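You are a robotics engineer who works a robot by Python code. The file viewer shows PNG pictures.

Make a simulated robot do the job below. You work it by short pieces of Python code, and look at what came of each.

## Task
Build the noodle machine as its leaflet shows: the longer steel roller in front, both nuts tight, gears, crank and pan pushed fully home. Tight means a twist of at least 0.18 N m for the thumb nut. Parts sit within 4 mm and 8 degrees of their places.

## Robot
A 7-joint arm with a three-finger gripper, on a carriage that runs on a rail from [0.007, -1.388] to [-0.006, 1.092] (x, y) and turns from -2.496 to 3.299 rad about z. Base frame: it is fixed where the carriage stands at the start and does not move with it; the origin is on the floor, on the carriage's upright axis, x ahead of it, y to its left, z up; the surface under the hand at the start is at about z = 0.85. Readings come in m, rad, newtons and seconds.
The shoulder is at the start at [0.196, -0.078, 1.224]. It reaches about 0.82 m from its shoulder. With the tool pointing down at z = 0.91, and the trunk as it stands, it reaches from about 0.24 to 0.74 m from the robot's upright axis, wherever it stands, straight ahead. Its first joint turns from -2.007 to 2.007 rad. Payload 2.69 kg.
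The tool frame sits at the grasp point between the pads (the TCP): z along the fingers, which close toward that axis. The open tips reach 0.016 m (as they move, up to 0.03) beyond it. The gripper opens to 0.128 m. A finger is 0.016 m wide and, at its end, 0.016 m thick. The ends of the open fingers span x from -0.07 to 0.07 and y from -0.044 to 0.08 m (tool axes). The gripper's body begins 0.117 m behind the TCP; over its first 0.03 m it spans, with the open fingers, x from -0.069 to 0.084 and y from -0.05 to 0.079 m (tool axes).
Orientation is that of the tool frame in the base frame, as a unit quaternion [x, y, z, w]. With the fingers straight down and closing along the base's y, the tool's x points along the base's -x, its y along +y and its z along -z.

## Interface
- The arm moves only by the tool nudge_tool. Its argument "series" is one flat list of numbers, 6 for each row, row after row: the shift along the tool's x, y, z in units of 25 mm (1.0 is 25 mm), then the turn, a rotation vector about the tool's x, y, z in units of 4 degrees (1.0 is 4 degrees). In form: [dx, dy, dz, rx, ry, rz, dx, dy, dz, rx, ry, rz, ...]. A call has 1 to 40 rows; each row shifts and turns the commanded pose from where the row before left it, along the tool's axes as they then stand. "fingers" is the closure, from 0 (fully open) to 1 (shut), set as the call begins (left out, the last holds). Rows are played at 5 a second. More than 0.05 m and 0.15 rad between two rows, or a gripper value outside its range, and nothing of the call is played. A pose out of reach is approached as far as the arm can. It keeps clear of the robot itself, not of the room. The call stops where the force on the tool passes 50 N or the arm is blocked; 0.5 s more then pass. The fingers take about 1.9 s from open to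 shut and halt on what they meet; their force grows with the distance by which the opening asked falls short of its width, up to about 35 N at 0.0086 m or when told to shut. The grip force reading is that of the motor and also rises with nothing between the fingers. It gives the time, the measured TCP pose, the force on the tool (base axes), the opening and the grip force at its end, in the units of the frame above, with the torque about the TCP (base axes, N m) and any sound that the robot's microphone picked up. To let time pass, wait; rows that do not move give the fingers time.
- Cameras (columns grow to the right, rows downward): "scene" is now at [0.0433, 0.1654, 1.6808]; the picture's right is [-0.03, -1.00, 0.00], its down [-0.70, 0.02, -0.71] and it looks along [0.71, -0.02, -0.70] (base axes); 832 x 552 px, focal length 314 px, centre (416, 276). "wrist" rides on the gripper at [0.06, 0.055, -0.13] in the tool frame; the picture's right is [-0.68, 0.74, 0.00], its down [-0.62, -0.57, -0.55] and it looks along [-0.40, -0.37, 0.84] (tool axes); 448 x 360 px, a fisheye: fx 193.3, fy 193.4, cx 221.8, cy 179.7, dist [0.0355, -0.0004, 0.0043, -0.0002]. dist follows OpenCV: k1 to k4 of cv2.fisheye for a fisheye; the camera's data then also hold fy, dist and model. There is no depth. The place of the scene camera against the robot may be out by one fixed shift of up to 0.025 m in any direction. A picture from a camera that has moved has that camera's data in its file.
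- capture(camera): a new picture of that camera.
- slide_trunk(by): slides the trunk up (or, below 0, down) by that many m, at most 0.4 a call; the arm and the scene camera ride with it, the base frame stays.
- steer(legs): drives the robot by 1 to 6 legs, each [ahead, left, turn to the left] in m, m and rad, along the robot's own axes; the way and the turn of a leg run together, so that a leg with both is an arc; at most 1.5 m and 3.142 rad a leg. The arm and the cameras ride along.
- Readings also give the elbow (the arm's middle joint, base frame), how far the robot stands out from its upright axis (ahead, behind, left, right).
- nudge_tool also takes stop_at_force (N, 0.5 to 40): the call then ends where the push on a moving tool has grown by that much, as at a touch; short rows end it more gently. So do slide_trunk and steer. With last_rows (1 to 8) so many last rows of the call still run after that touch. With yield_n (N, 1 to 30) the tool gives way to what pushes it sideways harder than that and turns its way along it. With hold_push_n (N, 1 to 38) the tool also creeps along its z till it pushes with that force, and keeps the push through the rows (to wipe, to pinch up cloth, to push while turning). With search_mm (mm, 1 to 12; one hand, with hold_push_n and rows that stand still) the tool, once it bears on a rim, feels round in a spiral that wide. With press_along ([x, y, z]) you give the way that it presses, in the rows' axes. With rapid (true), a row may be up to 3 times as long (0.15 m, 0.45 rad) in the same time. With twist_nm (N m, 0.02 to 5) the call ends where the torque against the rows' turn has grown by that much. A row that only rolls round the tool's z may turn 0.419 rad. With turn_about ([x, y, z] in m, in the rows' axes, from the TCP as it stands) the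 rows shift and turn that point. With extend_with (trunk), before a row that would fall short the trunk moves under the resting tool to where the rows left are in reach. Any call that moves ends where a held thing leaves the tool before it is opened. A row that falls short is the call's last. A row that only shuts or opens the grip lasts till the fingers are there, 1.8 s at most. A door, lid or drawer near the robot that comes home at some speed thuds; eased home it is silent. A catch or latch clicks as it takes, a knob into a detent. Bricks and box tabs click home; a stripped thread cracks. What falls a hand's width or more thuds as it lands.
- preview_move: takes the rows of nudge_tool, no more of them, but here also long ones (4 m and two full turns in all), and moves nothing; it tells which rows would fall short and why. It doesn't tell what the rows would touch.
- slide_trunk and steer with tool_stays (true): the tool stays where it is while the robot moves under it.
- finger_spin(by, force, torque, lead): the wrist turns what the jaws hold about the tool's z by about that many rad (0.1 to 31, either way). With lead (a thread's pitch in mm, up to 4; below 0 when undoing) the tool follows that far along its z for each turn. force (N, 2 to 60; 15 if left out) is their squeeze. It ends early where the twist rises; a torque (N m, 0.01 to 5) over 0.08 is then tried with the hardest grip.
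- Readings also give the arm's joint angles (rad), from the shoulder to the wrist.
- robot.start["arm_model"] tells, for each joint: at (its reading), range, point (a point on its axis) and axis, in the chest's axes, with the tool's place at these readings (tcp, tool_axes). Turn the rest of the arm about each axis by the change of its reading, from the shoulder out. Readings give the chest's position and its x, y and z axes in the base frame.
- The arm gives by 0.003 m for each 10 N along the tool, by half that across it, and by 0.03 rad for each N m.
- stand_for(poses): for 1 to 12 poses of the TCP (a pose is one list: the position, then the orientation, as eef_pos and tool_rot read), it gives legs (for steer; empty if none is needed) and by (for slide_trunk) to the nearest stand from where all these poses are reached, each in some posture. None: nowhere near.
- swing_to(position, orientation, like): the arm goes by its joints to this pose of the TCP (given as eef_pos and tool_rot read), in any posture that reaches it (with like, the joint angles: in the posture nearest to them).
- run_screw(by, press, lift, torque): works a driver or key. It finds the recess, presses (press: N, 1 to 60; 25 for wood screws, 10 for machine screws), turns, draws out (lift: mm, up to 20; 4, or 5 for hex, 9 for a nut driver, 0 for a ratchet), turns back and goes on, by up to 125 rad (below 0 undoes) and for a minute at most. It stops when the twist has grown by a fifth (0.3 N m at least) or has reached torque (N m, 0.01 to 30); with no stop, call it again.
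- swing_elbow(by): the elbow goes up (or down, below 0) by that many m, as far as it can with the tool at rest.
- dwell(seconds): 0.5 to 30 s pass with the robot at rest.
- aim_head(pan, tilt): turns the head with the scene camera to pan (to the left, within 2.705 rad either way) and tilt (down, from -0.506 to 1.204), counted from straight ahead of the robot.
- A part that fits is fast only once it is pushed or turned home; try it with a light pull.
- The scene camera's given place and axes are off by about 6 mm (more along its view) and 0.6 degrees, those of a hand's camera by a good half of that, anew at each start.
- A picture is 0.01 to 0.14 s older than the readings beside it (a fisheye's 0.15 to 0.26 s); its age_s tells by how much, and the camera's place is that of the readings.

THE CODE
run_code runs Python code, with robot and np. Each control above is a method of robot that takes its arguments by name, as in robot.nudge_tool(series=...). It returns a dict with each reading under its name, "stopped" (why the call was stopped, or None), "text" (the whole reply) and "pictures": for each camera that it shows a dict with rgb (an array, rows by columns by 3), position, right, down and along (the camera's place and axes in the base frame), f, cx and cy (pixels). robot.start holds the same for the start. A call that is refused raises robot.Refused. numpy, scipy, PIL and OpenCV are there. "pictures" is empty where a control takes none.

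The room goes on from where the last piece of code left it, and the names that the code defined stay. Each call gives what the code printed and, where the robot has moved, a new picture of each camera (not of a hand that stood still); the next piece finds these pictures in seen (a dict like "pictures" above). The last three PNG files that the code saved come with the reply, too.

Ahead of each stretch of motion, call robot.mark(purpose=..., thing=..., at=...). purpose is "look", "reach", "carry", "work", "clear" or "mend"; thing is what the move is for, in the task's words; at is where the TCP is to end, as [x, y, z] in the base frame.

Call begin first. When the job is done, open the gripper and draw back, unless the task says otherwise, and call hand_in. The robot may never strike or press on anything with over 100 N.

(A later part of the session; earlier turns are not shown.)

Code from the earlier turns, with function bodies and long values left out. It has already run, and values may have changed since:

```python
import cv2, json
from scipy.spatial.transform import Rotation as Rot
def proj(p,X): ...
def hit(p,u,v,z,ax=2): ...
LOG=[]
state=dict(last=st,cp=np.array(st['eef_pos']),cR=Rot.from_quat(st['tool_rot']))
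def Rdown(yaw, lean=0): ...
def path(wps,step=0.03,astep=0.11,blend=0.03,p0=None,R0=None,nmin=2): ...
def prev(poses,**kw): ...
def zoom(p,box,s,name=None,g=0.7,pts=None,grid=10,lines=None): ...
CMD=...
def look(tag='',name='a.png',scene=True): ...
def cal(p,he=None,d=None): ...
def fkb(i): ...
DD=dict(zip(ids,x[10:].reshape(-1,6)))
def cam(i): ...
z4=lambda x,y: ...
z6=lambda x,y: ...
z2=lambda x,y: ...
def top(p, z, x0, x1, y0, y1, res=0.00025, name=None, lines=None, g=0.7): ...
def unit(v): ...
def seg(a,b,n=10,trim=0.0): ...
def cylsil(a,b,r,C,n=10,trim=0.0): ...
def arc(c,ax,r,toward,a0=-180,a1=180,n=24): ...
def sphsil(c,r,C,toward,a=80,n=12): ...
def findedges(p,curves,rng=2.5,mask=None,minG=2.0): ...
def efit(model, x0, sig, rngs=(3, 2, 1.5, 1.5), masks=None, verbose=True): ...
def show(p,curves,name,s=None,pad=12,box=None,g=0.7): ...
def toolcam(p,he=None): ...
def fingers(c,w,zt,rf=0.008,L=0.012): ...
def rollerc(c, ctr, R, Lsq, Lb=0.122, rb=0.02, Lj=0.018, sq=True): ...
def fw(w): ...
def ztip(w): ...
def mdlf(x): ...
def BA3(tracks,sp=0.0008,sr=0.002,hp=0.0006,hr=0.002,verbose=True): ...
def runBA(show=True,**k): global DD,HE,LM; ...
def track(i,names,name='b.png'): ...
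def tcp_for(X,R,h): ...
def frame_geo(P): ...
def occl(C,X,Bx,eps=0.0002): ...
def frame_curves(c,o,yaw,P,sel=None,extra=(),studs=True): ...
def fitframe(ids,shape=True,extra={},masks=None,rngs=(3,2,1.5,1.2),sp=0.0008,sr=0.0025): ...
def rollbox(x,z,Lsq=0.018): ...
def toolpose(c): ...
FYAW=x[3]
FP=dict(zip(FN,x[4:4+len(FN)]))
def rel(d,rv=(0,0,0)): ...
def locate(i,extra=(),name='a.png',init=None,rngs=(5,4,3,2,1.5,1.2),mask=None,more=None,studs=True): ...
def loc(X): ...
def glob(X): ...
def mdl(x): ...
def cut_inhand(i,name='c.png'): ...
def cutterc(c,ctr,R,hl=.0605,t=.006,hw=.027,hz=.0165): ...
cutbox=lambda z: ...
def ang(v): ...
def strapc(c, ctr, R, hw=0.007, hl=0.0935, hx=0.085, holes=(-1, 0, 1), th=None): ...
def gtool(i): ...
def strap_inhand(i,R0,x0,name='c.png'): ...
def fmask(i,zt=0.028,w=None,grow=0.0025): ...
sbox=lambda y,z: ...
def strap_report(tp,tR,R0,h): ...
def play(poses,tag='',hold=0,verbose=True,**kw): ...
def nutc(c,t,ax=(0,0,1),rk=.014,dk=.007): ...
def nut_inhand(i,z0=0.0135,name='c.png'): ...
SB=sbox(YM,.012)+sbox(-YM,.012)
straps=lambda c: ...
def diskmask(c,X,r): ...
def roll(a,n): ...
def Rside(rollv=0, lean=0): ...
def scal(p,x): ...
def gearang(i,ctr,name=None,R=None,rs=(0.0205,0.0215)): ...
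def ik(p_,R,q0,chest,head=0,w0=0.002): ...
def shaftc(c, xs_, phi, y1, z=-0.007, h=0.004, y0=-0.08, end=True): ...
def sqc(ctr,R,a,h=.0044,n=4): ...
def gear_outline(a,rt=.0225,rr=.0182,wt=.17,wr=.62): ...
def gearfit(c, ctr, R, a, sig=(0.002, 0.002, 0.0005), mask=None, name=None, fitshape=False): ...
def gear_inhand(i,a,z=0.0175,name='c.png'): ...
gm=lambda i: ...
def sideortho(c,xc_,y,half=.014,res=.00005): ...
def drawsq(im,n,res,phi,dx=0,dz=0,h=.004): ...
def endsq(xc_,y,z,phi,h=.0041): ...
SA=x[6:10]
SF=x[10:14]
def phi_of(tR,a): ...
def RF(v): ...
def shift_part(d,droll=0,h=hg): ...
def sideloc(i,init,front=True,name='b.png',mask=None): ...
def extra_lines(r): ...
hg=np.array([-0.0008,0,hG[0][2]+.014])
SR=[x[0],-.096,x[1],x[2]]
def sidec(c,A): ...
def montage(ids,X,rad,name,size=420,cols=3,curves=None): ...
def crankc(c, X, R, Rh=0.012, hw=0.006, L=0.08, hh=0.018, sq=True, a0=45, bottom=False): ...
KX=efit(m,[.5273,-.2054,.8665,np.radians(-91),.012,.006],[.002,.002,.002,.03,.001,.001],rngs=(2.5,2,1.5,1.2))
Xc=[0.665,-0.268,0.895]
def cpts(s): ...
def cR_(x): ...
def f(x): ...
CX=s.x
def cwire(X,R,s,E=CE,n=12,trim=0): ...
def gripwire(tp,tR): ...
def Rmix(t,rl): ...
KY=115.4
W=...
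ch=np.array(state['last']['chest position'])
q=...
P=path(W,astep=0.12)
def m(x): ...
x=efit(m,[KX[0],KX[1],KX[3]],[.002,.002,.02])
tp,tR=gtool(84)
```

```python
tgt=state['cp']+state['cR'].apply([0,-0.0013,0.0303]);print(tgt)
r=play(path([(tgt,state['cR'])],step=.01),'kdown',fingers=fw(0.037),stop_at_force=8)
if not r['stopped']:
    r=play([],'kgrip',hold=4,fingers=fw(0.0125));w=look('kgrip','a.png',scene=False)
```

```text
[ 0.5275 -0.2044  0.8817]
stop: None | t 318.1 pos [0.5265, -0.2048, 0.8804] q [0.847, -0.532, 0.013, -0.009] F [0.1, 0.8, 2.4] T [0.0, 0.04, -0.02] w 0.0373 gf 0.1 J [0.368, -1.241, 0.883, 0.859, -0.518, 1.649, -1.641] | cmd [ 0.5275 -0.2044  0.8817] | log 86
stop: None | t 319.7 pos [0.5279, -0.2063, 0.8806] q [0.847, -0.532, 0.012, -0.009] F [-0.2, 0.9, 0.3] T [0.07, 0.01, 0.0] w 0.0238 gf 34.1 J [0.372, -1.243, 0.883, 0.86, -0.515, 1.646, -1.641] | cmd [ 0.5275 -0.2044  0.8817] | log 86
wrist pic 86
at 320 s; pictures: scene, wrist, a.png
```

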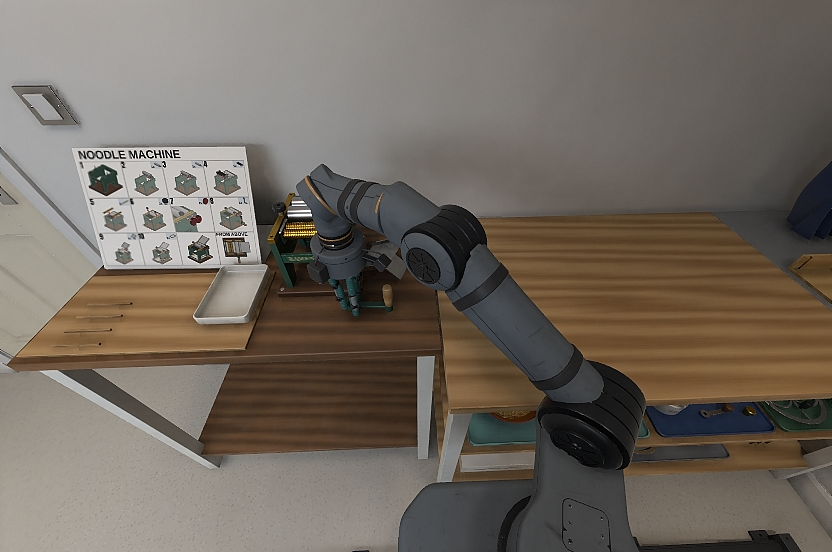

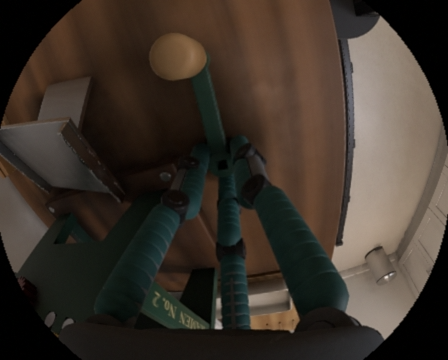

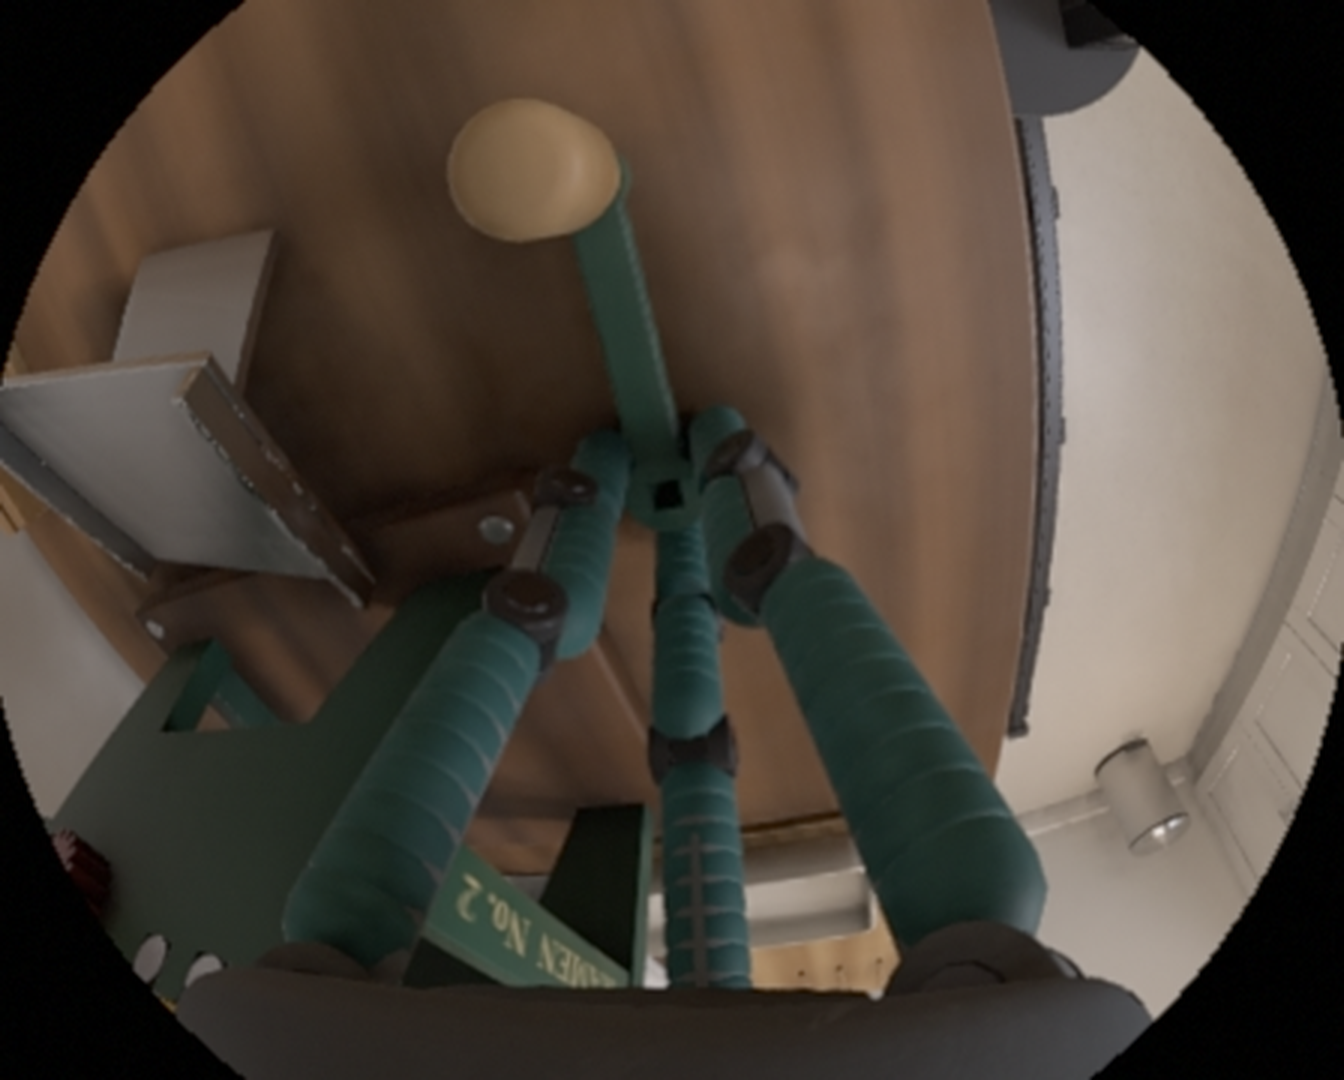

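```python
W=[([0.521,-0.209,0.955],Rdown(KY,1.5)),([0.535,-0.265,1.015],Rmix(.72,-92)),([0.60,-0.31,1.02],Rmix(.36,-60)),([0.685,-0.315,1.003],Rmix(0.02,-29)),([0.7033,-0.283,1.001],Rside(-27.3))]
P=path(W,astep=0.11);print(len(P));r=prev(P)
if 'every row' in r['text']:
    robot.mark(purpose='carry',thing='crank',at=[0.703,-0.241,1.001])
    r=play(P,'kcarry',hold=3);w=look('kst','a.png')
```

```text
26
every row is in reach
stop: None | t 325.8 pos [0.7027, -0.2845, 0.9968] q [-0.166, 0.688, 0.686, 0.168] F [-0.3, 0.5, -1.7] T [-0.02, -0.08, 0.05] w 0.0238 gf 34.7 J [0.642, -0.733, 1.299, 0.656, 1.044, 1.792, -1.421] | cmd [ 0.7033 -0.283   1.001 ] | log 87
wrist pic 87
at 326 s; pictures: scene, wrist, a.png
```

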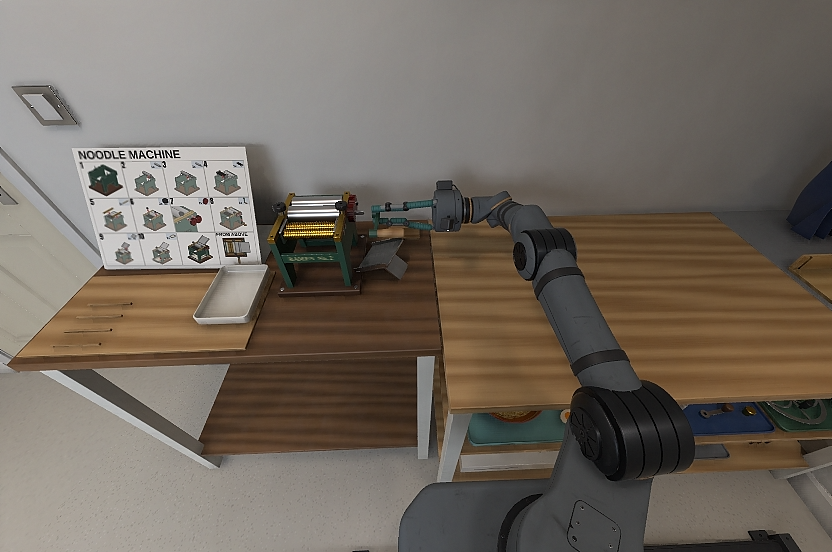

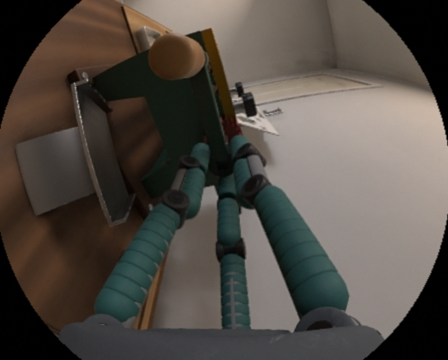

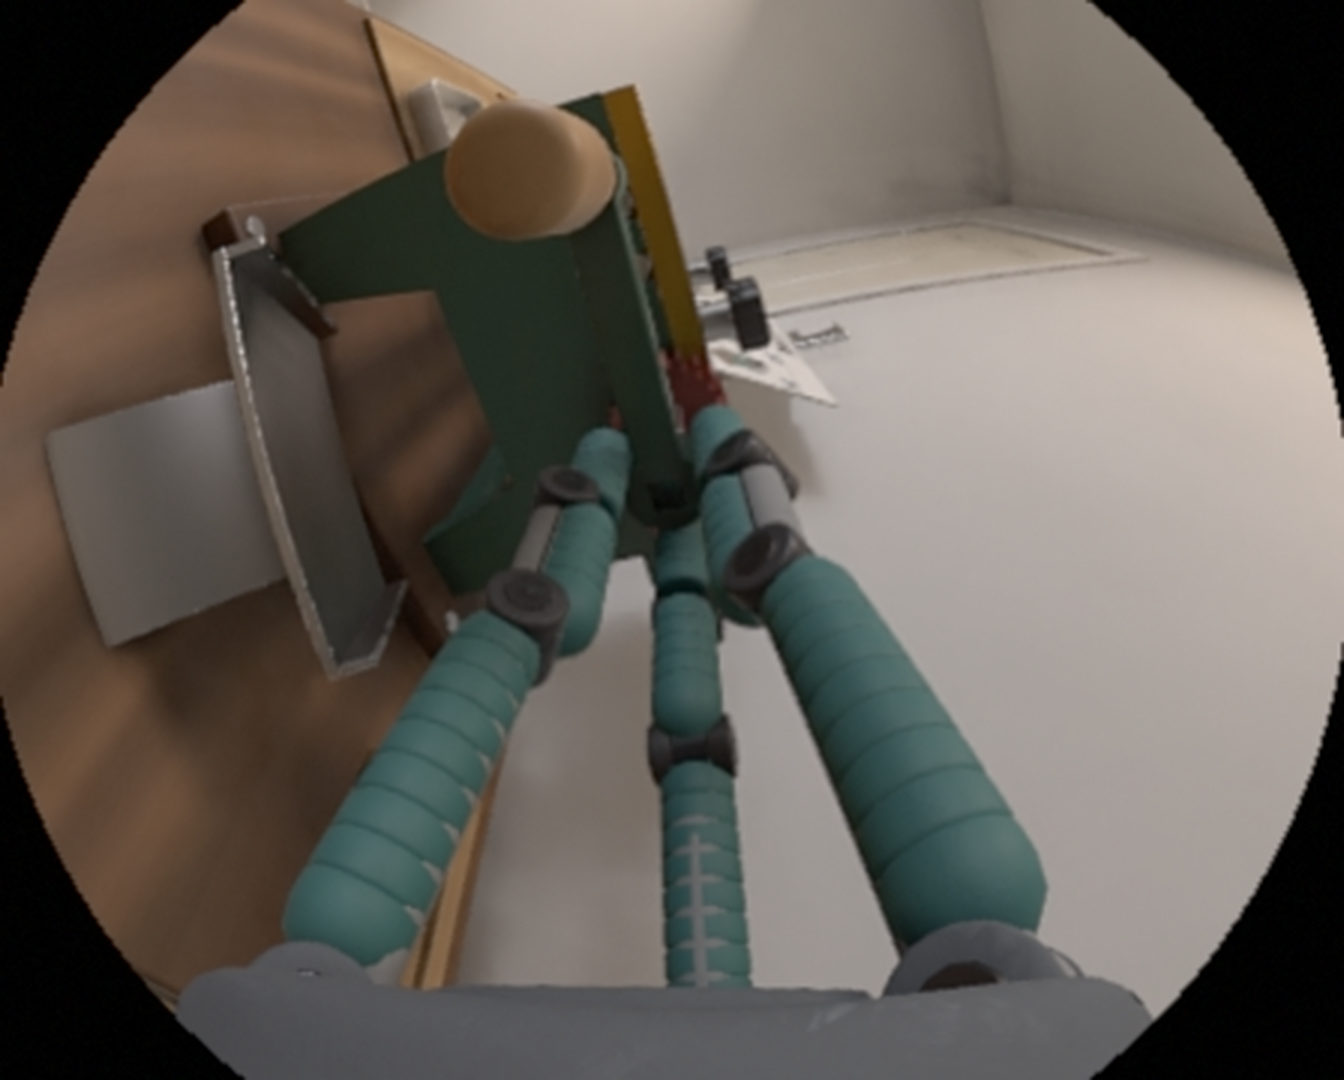

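```python
print(SA,SF,SR,DD[63],DD[65],DD[67],DD[76],DD[78],DD[79],DD[81])
zoom(LOG[86],(135,20,275,200),7,'a.png',g=.5)
zoom(LOG[87],(80,15,275,215),6,'b.png',g=.45)
```

```text
[-0.0936 -0.0002 -0.0071 -0.0817] [ 0.0263 -0.1156 -0.0073  0.555 ] [np.float64(0.06774501597556604), -0.096, np.float64(-0.007468988932190685), np.float64(0.1240901050591369)] [ 0.0005  0.0013  0.      0.0027 -0.0001 -0.0016] [-0.0003  0.0012  0.0016  0.0031 -0.0007 -0.0016] [-0.0006  0.0018 -0.0006  0.0018 -0.0026 -0.0013] [-0.0014  0.0013  0.0001  0.0027  0.0005 -0.0005] [-0.0008  0.0003 -0.0004  0.0017 -0.0004 -0.0008] [-0.0003  0.0006  0.0011  0.0021  0.     -0.0016] [-0.0007  0.002  -0.0015  0.0013 -0.0026 -0.0015]
at 326 s; pictures: a.png, b.png
```

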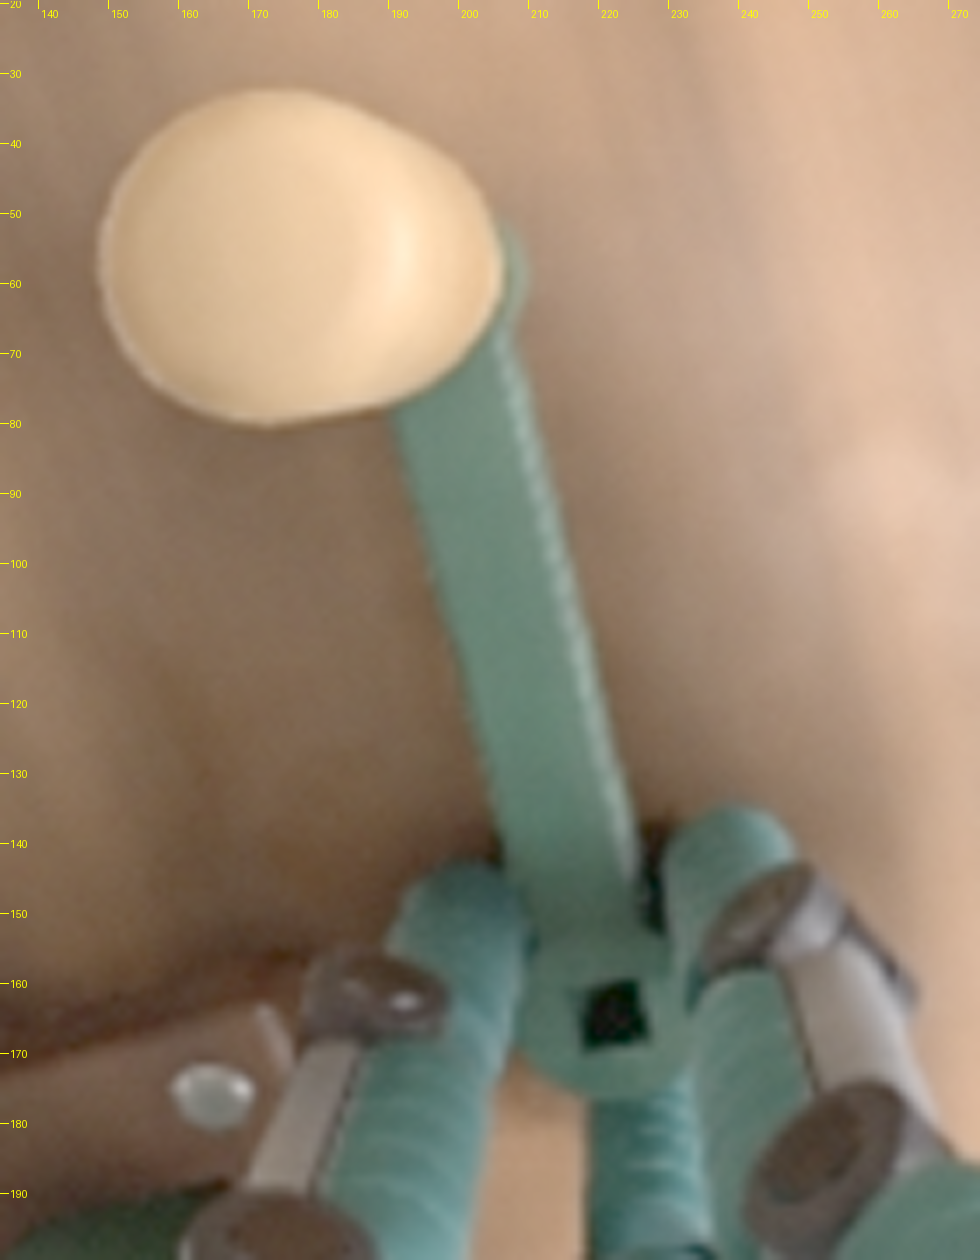

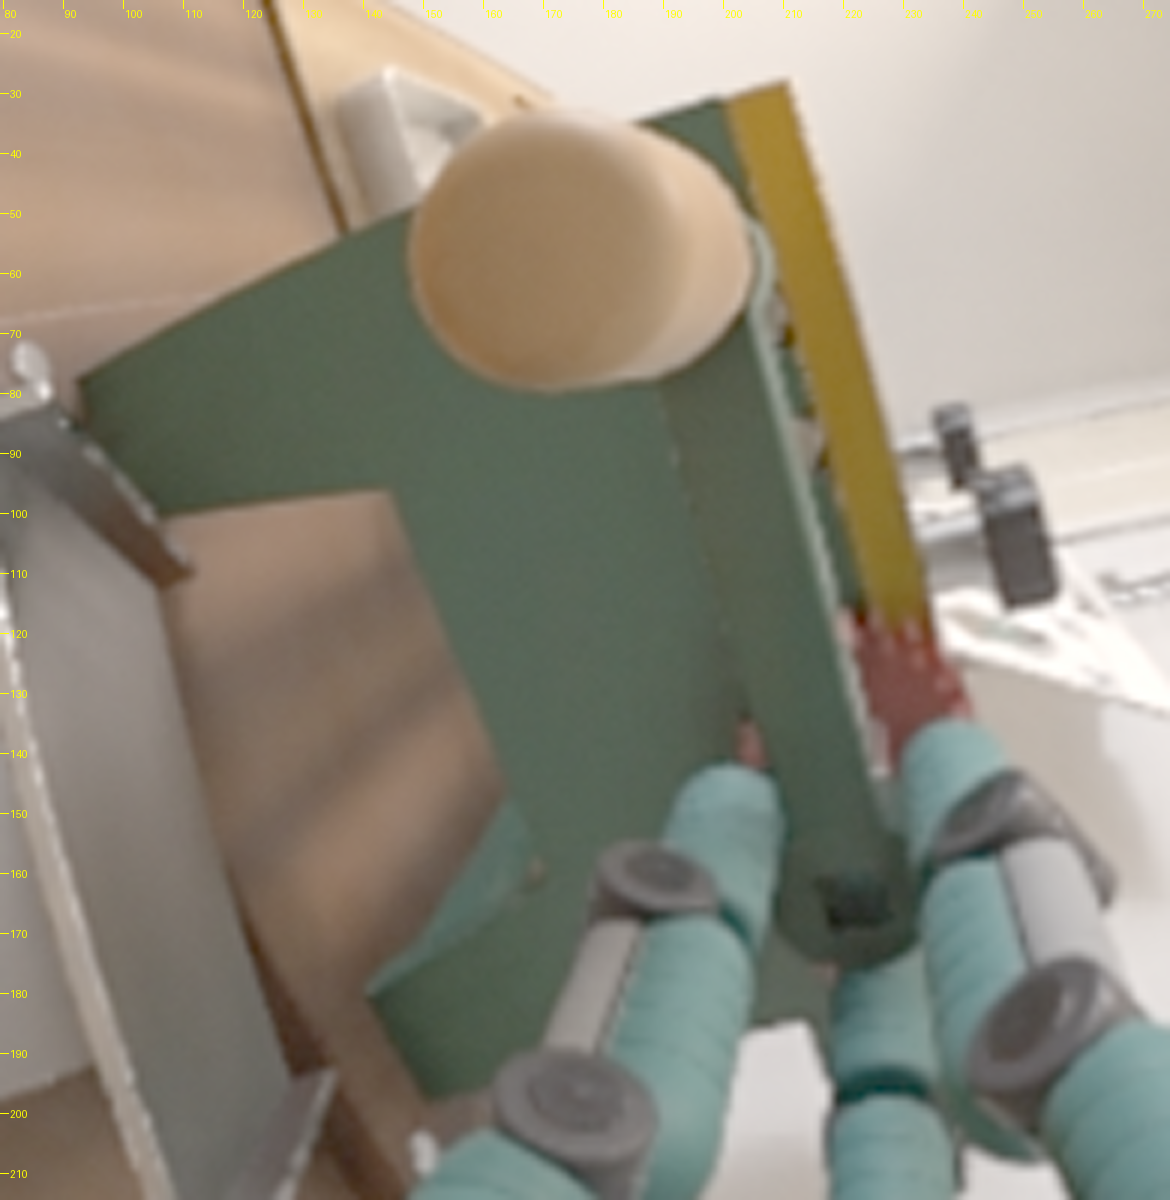

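```python
tc=toolcam(86)
def KR(x): return Rot.from_rotvec([x[4],x[5],0])*Rot.from_euler('z',x[3])*Rot.from_euler('x',np.pi)
def kcur(c,x):
    R=KR(x);X=x[:3];T=lambda P:X+R.apply(P)
    return [T(arc([0,0,0],[0,0,1],.0119,[-1,0,0],-85,85,14)),T(seg([.014,.0063,0],[.068,.0063,0],14)),T(seg([.014,-.0063,0],[.068,-.0063,0],14))]+sqc(X,R,0)+[T(arc([.0838,0,.0585],[0,0,1],x[6],[0,-1,0],-85,85,16))]
t86=gtool(86);tilt=t86[1].inv().apply([0,0,-1]);print('down in tool',tilt,t86[1].inv().apply(np.r_[x[:2],.868]-t86[0]))
x0=[-.0008,0,.0138,np.radians(31),-tilt[1]*.5,tilt[0]*.5,.0102]
KH=efit(lambda x:[(tc,kcur(tc,x))],x0,[.0003,.0003,.001,.02,.02,.02,.001]);show(tc,kcur(tc,KH),'a.png',g=.5);print(np.degrees(KH[3:6]))
y_=-FP['wo']
def ontoy(i,u,v): return loc(hit(cam(i),u,v,glob([0,y_,0])[1],1))
print([ontoy(63,*p) for p in[(128.5,89),(168.5,139),(150.5,168)]],[ontoy(65,*p) for p in[(100.5,112),(155,169),(74.5,131)]],[ontoy(87,*p) for p in[(144,96),(107,100.5),(140.5,180),(151,197.5),(213,184.5),(92,78),(199.5,31),(210.5,27.5)]])
```

```text
down in tool [-0.0104  0.0283  0.9995] [-0.0024 -0.002   0.0105]
fit [-0.00087, 3e-05, 0.01276, 0.54307, 0.0249, 0.02247, 0.0086] sd [0.00019, 0.00019, 0.00046, 0.00306, 0.00426, 0.00616, 0.00019] med px 0.26 n 70
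[31.1157  1.4265  1.2872]
[array([-0.0452, -0.0764, -0.0831]), array([ 0.0406, -0.0768, -0.0826]), array([ 0.0605, -0.0769, -0.1359])] [array([-0.0443, -0.0764, -0.0822]), array([ 0.0437, -0.0768, -0.0838]), array([-0.0568, -0.0763, -0.1276])] [array([-0.0452, -0.0764, -0.0834]), array([-0.059 , -0.0763, -0.1326]), array([ 0.0596, -0.0769, -0.1402]), array([ 0.0927, -0.077 , -0.1393]), array([ 0.0936, -0.077 , -0.0409]), array([-0.0937, -0.0762, -0.1405]), array([-0.0927, -0.0762, -0.0012]), array([-0.093 , -0.0762,  0.0107])]
at 326 s; pictures: a.png
```

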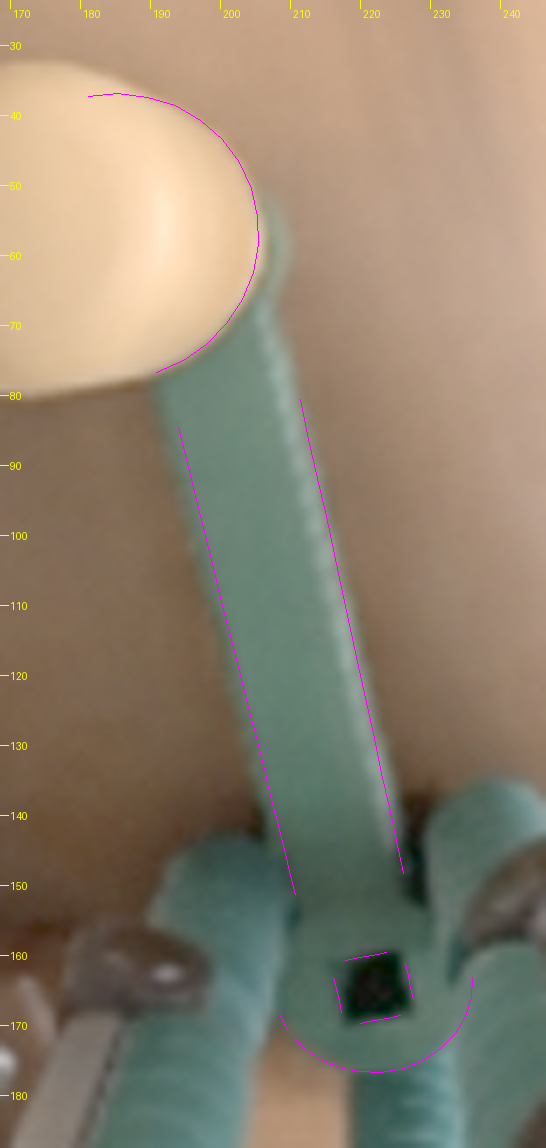

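```python
def kc2(X,R,s):
    hw,L,rh=s;T=lambda P:np.asarray(X)+R.apply(P)
    return [T(arc([0,0,0],[0,0,1],.0119,[-1,0,0],-75,75,14)),T(seg([.016,hw,-.001],[.066,hw,-.001],14)),T(seg([.016,-hw,-.005],[.066,-hw,-.005],14))]+sqc(X,R,0)+[T(arc([L,0,.0575],[0,0,1],rh,[0,1,0],-95,95,20))]
c84=cam(84)
def m(x): return [(c84,kc2([x[0],x[1],.868],Rot.from_euler('z',x[2]),x[3:]))]
x84=efit(m,[.5276,-.2041,-1.66,.0065,.084,.0102],[.002,.002,.02,.001,.002,.001]);show(*m(x84)[0],'b.png',g=.5)
def m(x): return [(tc,kc2(x[:3],KR(x),x84[3:]))]
KH=efit(m,[-.0008,0,.0128,np.radians(31),-.014,-.005],[.0003,.0003,.001,.02,.02,.02],rngs=(4,3,2,1.5,1.2));show(*m(KH)[0],'a.png',g=.5);print(np.degrees(KH[3:6]))
c87=toolcam(87)
def m(x): return [(c87,kc2(KH[:3],KR(np.r_[KH[:3],x]),x84[3:])[-1:])]
x=efit(m,KH[3:],[.01,.01,.01]);print(np.degrees(x))
def sc2(a):
    y=-FP['wo']
    return [glob(o) for o in [seg((-.092,-.0777,0),(-.01,-.0777,0),20),seg((-.092,-.0777,a[0]),(-.02,-.0777,a[0]),16),seg((SA[0],y,-.002),(SA[0],y,-.135),36),seg((-.042,y,SA[3]),(.02,y,SA[3]),14),seg((a[1],y,-.085),(a[2],y,-.12),10),seg((a[3],y,-.03),(a[3],y,-.12),24)]]
def kmask(i):
    mk=fmask(i,.03).astype(np.uint8);c=toolcam(i);T=lambda P:KH[:3]+KR(KH).apply(P)
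    for pts in [np.concatenate([arc([.084,0,z],[0,0,1],.0125,[1,0,0]) for z in(-.018,.03,.06)]),np.array([[a,b,z] for a in(0,.084) for b in(-.008,.008) for z in(0,-.008)]),np.concatenate([arc([0,0,z],[0,0,1],.0135,[1,0,0]) for z in(-.018,0)])]:
        cv2.fillConvexPoly(mk,cv2.convexHull(proj(c,T(pts)).round().astype(np.int32)),1)
    return mk>0
ids=[63,65,67,76,78,79]
A2=efit(lambda a:[(cam(i),sc2(a)[2:]) for i in ids],[.012,-.0455,-.0555,.0936],[.001]*4,masks=[gm(i) for i in ids])
def sideloc2(i,init,name='c.png'):
    def m(x): return [(cal(i,None,init+x),sc2(A2))]
    x=efit(m,np.zeros(6),[.0012]*3+[.002]*3,rngs=(3,2,1.5,1.2),masks=[kmask(i)]);DD[i]=init+x;show(*m(x)[0],name,g=.5,pad=25)
    tp,tR=gtool(i);print('true-cmd',tp-CMD[i][0],(tR*CMD[i][1].inv()).as_rotvec());return tp,tR
tp,tR=sideloc2(87,np.array([-.0004,.001,0,.0025,-.0005,-.0014]))
hk=KH[:3]+KR(KH).apply([0,0,-.018]);print('hk',hk,'mouth',loc(tp+tR.apply(hk)),'axis',Rot.from_euler('z',-FYAW).apply((tR*KR(KH)).apply([0,0,-1])),'phi',np.degrees(phi_of(tR,KH[3])))
```

```text
fit [0.52738, -0.20406, -1.6406, 0.00689, 0.08491, 0.00962] sd [0.00011, 0.00011, 0.00251, 8e-05, 0.00014, 9e-05] med px 0.15 n 76
fit [-0.00089, -8e-05, 0.01286, 0.52917, -0.0087, -0.00058] sd [0.00014, 0.00014, 0.00031, 0.00246, 0.00299, 0.0049] med px 0.16 n 74
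[30.3191 -0.4984 -0.0335]
fit [0.5022, -0.01366, -0.02564] sd [0.00535, 0.00739, 0.00463] med px 0.31 n 20
[28.774  -0.7827 -1.4688]
fit [0.012, -0.04518, -0.05459, 0.09363] sd [0.001, 0.00016, 0.00019, 0.00012] med px 0.08 n 269
fit [0.00025, -0.00023, 0.00037, 0.00015, -0.00256, 0.00075] sd [0.00045, 0.00041, 0.0004, 0.00184, 0.00139, 0.00184] med px 0.12 n 75
true-cmd [-0.0006 -0.0002 -0.0025] [ 0.0006 -0.0035 -0.0031]
hk [-0.0009  0.0001  0.0309] mouth [ 0.0262 -0.1344 -0.0081] axis [0.0042 1.     0.0085] phi 2.8161464269729906
at 326 s; pictures: b.png, a.png, c.png
```

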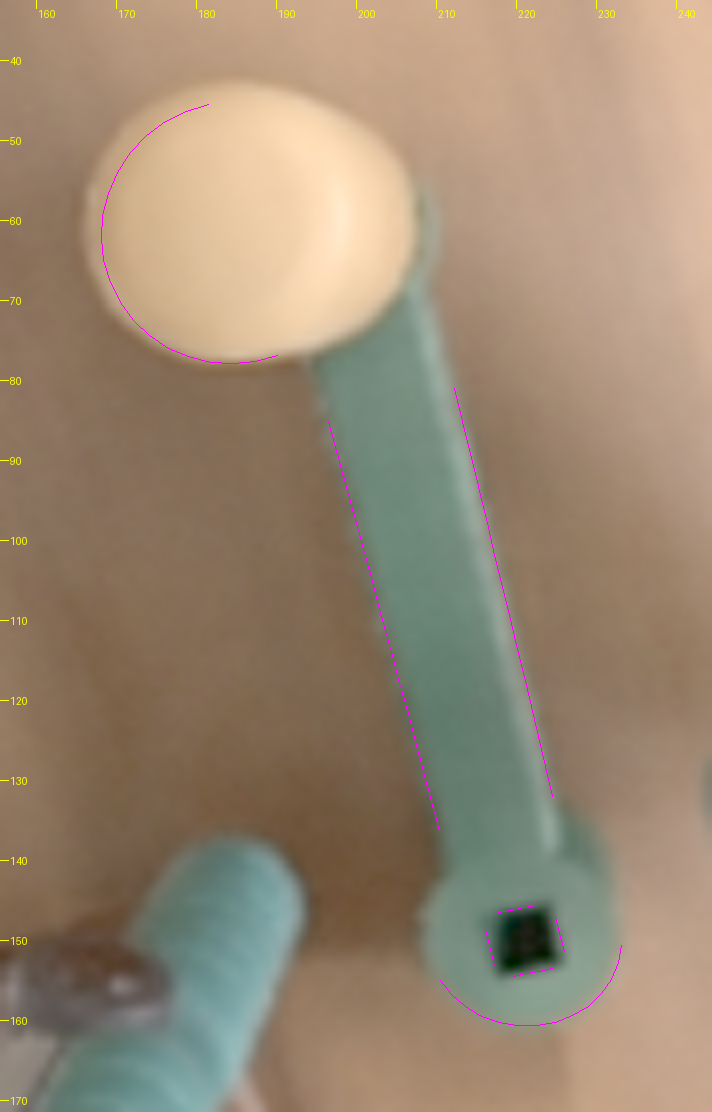

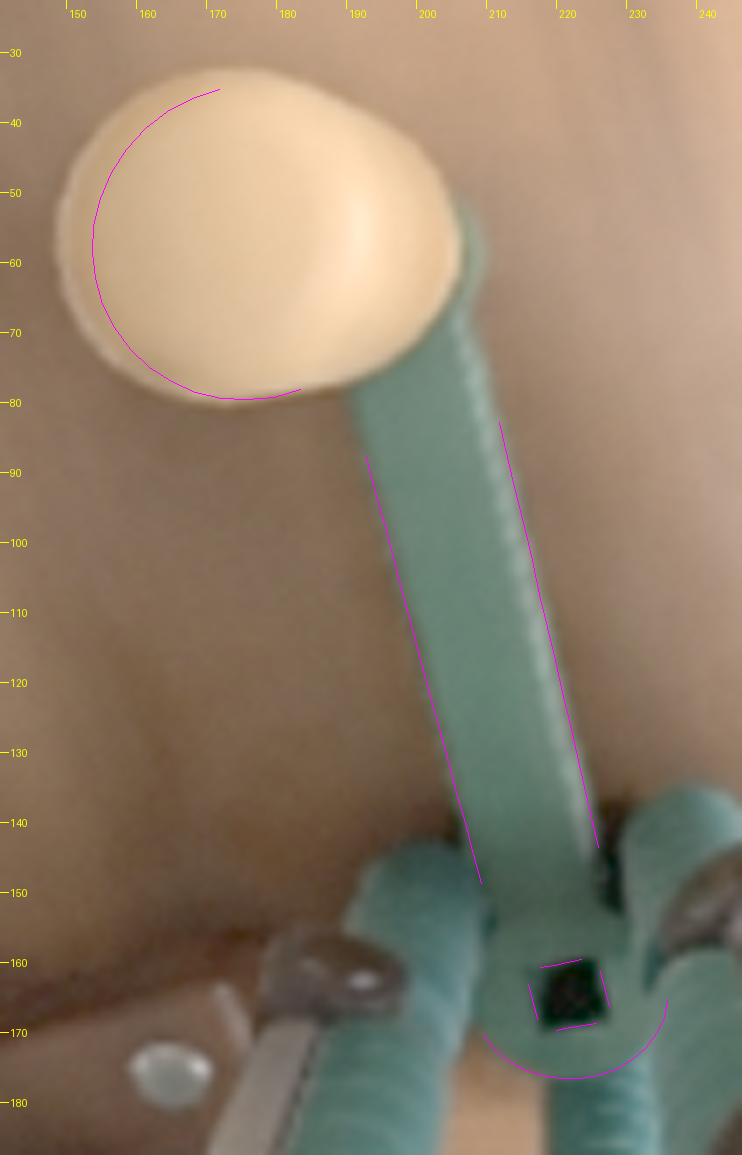

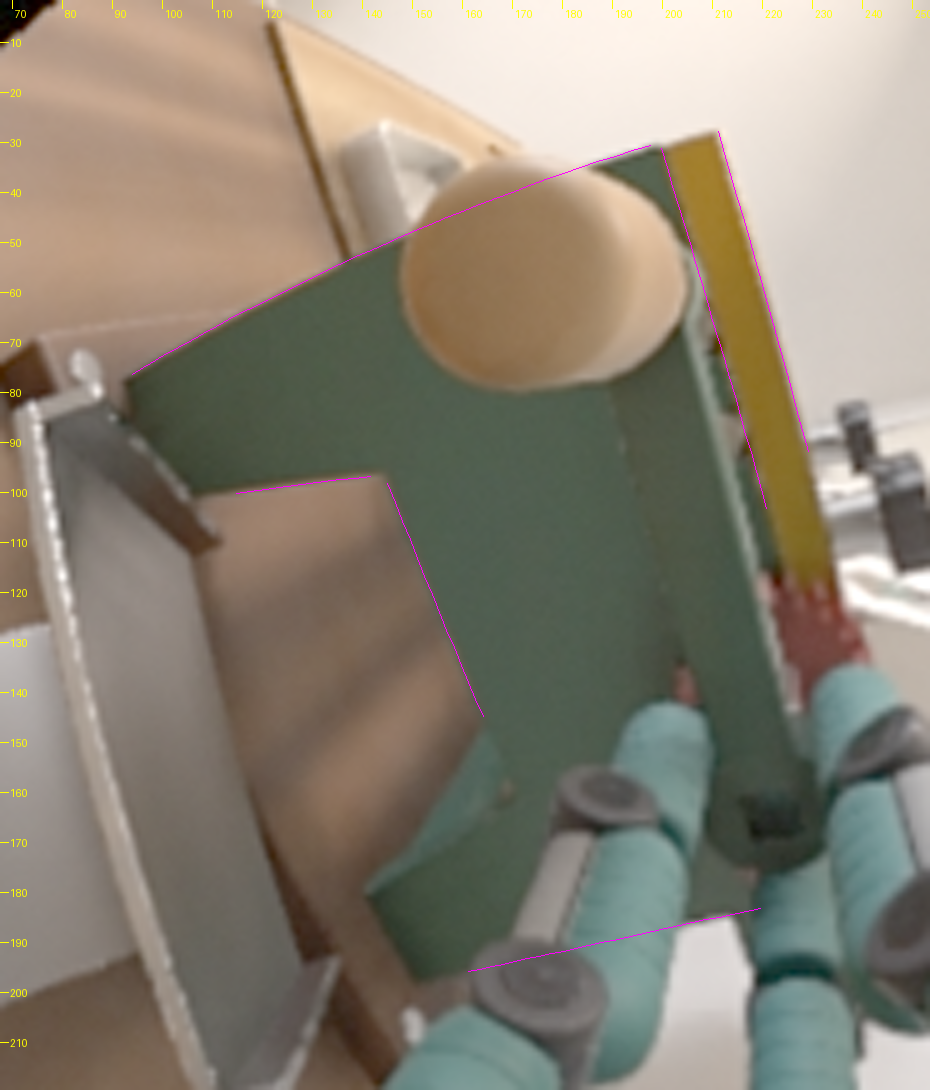

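```python
X=hit(c84,183.5,60.5,.926);print(X,np.linalg.norm(X[:2]-x84[:2]),np.degrees(np.arctan2(*(X[:2]-x84[:2])[::-1])))
robot.mark(purpose='work',thing='crank',at=[0.703,-0.239,1.0015])
a=shift_part([-.0001,0.010,0.0007],0,hk);b=(a[0]+RF([0,0.0365,0]),a[1])
r=play(path([a,b],step=.005,blend=.002),'kin',stop_at_force=7);print(r['text'])
```

```text
[ 0.5217 -0.2895  0.926 ] 0.08566289349716263 -93.80958916664666
stop: None | t 328.4 pos [0.7041, -0.2419, 0.9994] q [-0.165, 0.69, 0.685, 0.166] F [-0.7, -5.0, -4.2] T [-0.05, -0.1, 0.07] w 0.0238 gf 34.9 J [0.574, -0.735, 1.288, 0.67, 1.107, 1.703, -1.386] | cmd [ 0.703  -0.2365  1.0017] | log 89
time: 328.4
eef_pos: [0.7041, -0.2419, 0.9994]
tool_rot: [-0.165, 0.69, 0.685, 0.166]
ft_force: [-0.7, -5.0, -4.2]
torque: [-0.05, -0.1, 0.07]
gripper_width: 0.0238
finger_force: 34.9
joint angles: [0.574, -0.735, 1.288, 0.67, 1.107, 1.703, -1.386]
elbow: [0.4762, -0.5561, 1.0561]
joints allow a turn about the tool's z of: [4.712, -1.92]
trunk travel left (down, up): [-0.627, 0.363]
robot x, y, heading: [-0.0, -0.5182, -0.003]
stands out: [0.768, 0.218, 1.819, 1.083]
chest position: [0.0031, -0.5158, 1.0106]
chest axes: [[1.0, -0.0019, -0.0003], [0.0019, 1.0, 0.0007], [0.0003, -0.0007, 1.0]]
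head pan, tilt: [-0.031, 0.782]
at 328 s; pictures: scene, wrist
```

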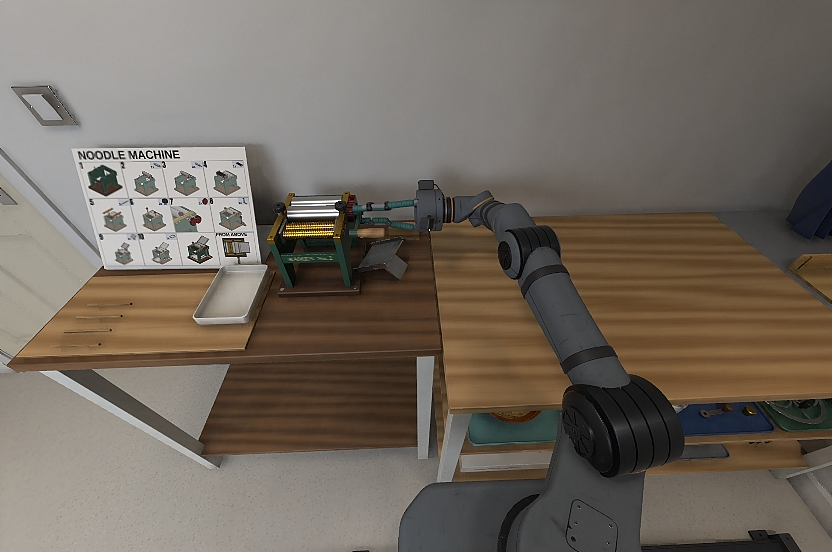

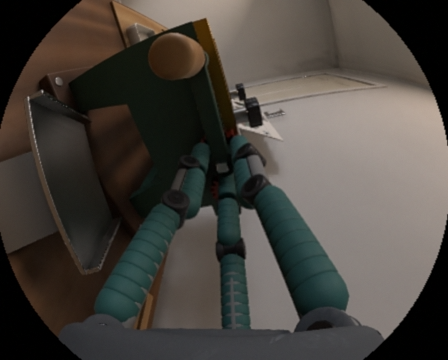

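```python
w=look('kin',None);i=w['id']
tp,tR=sideloc2(i,DD[87]);print('mouth',loc(tp+tR.apply(hk)),'phi',np.degrees(phi_of(tR,KH[3])))
zoom(LOG[i],(180,110,265,200),12,'a.png',g=.45)
zoom(LOG[i+1],(325,185,405,250),14,'b.png',g=.6)
tg=gtool(81);print(loc(tg[0]+tg[1].apply(hg)))
```

```text
wrist pic 89
fit [0.00058, 0.00079, -0.00031, -0.00024, -0.00085, 0.00105] sd [0.00037, 0.00033, 0.00034, 0.00186, 0.00111, 0.00185] med px 0.13 n 77
true-cmd [ 0.0006 -0.0029 -0.0022] [-0.0021 -0.0016 -0.0016]
mouth [ 0.0272 -0.0907 -0.0071] phi 2.926295171429254
[ 0.0259 -0.0758 -0.0077]
at 328 s; pictures: c.png, a.png, b.png
```

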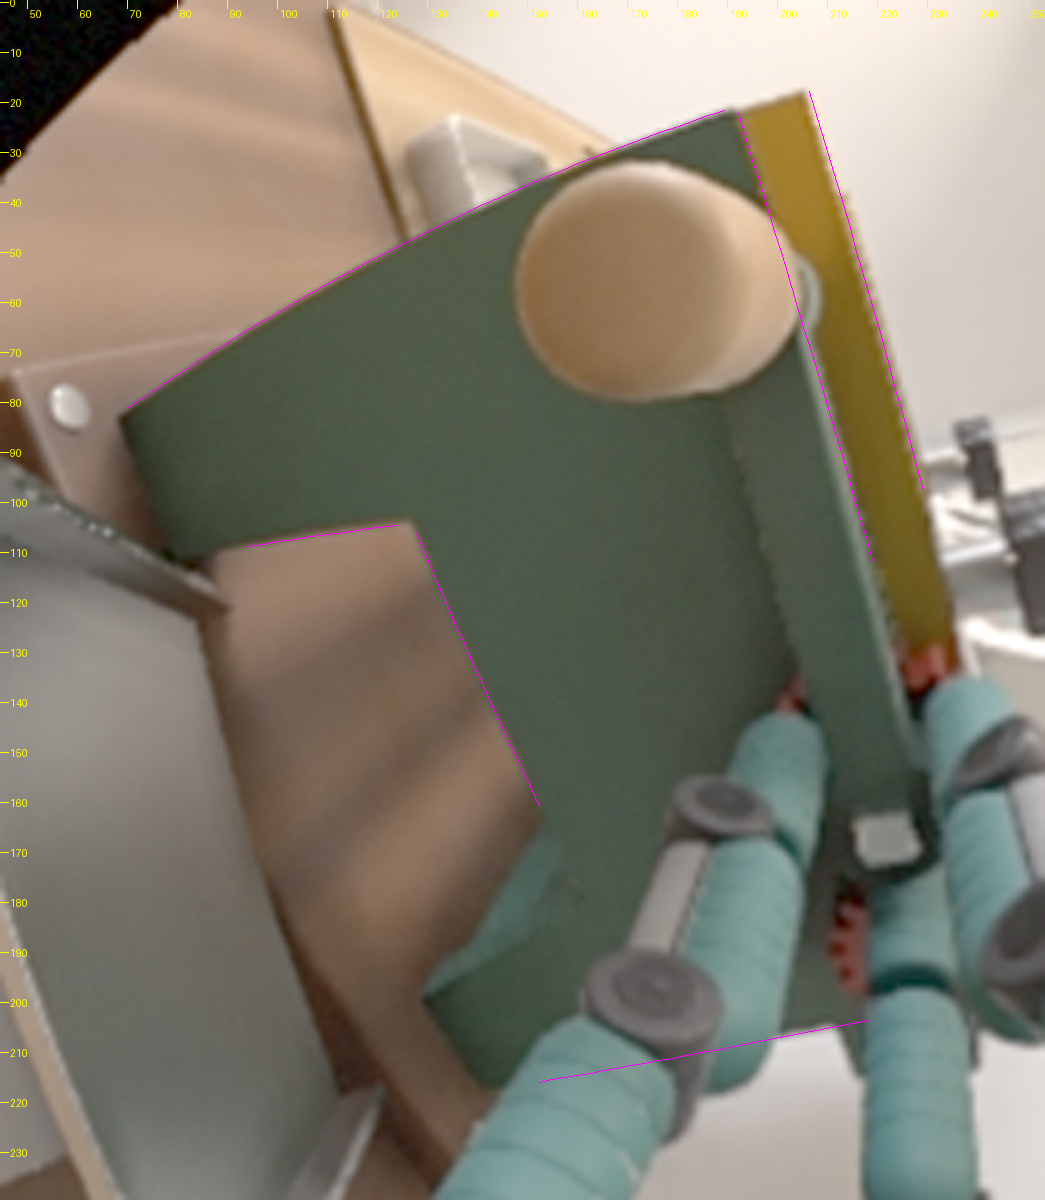

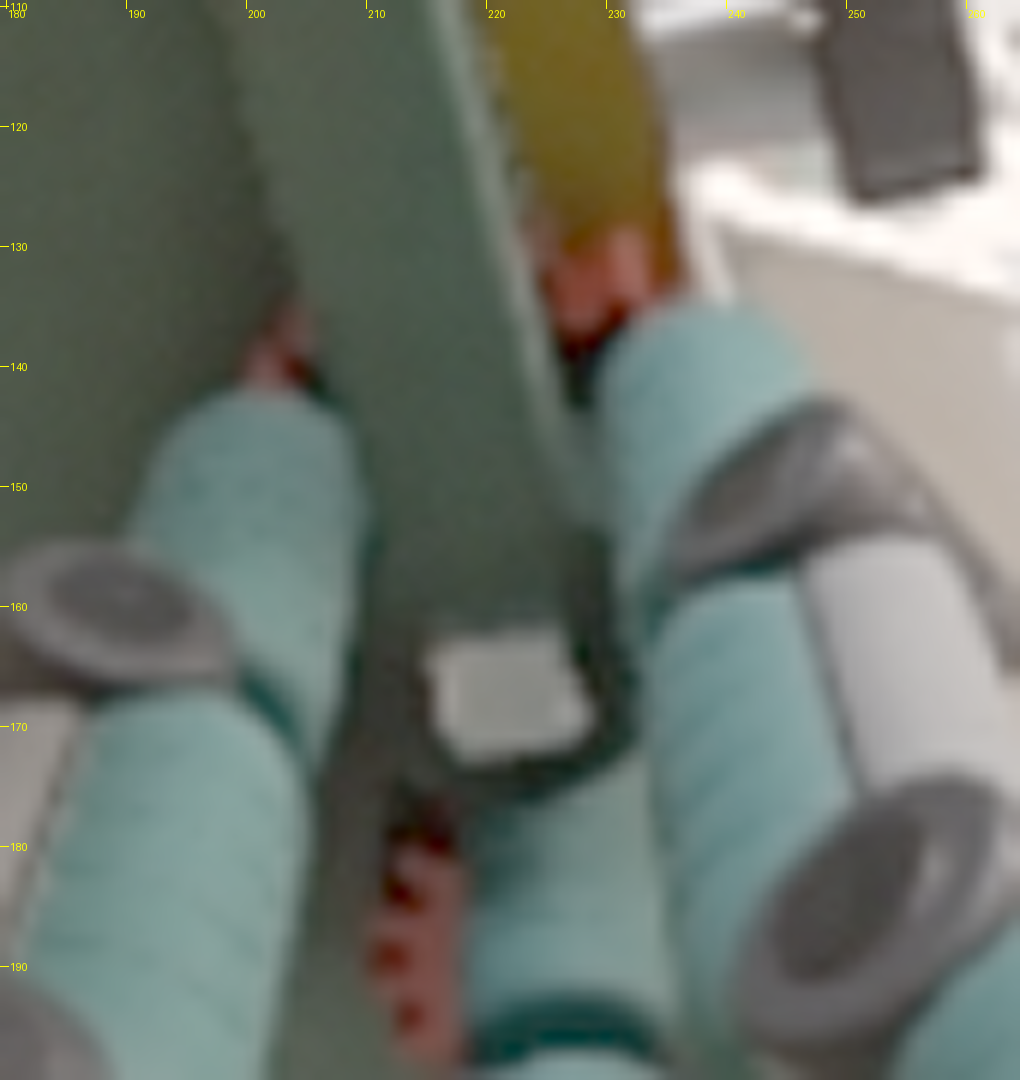

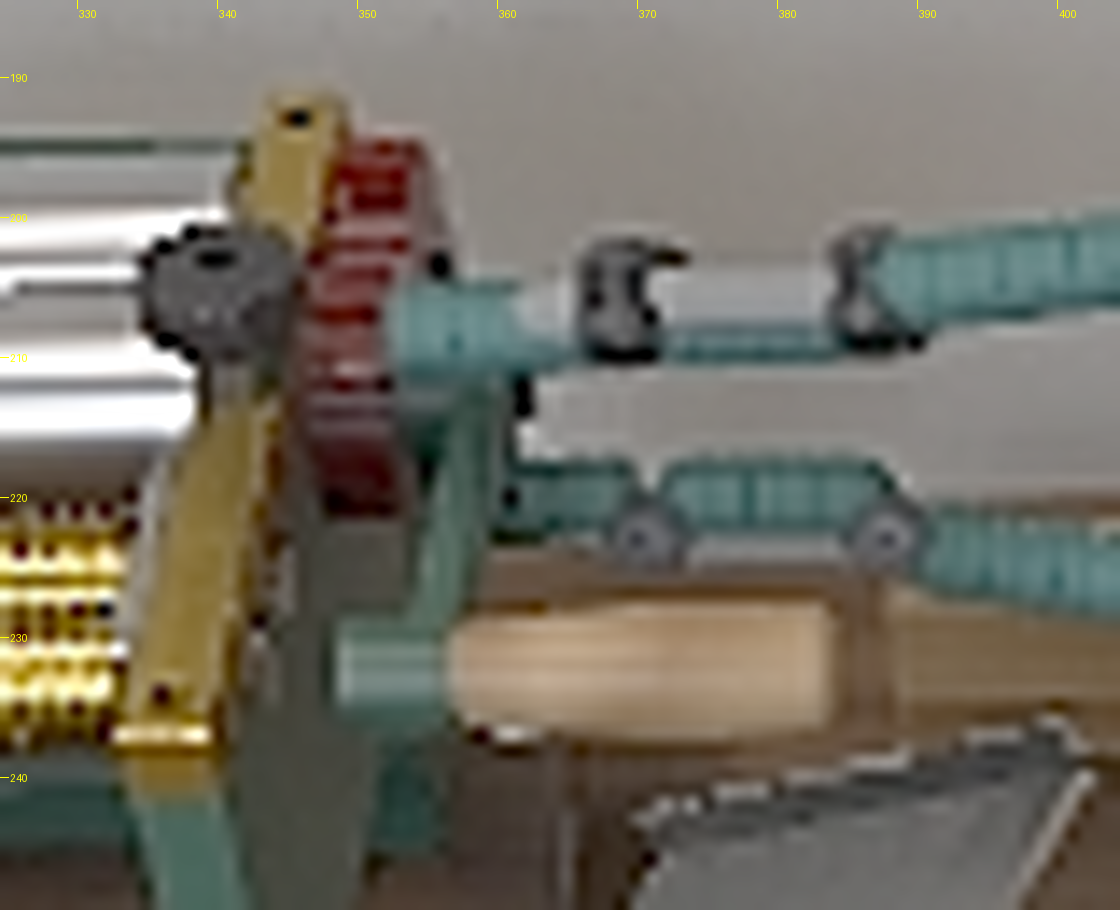

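```python
montage([84,86,87,89],Xc,0.1,'a.png',size=800,cols=2,curves=lambda c:cwire(CX[:3],cR_(CX[3:6]),CX[6:]))
```

```text
at 328 s; pictures: a.png
```

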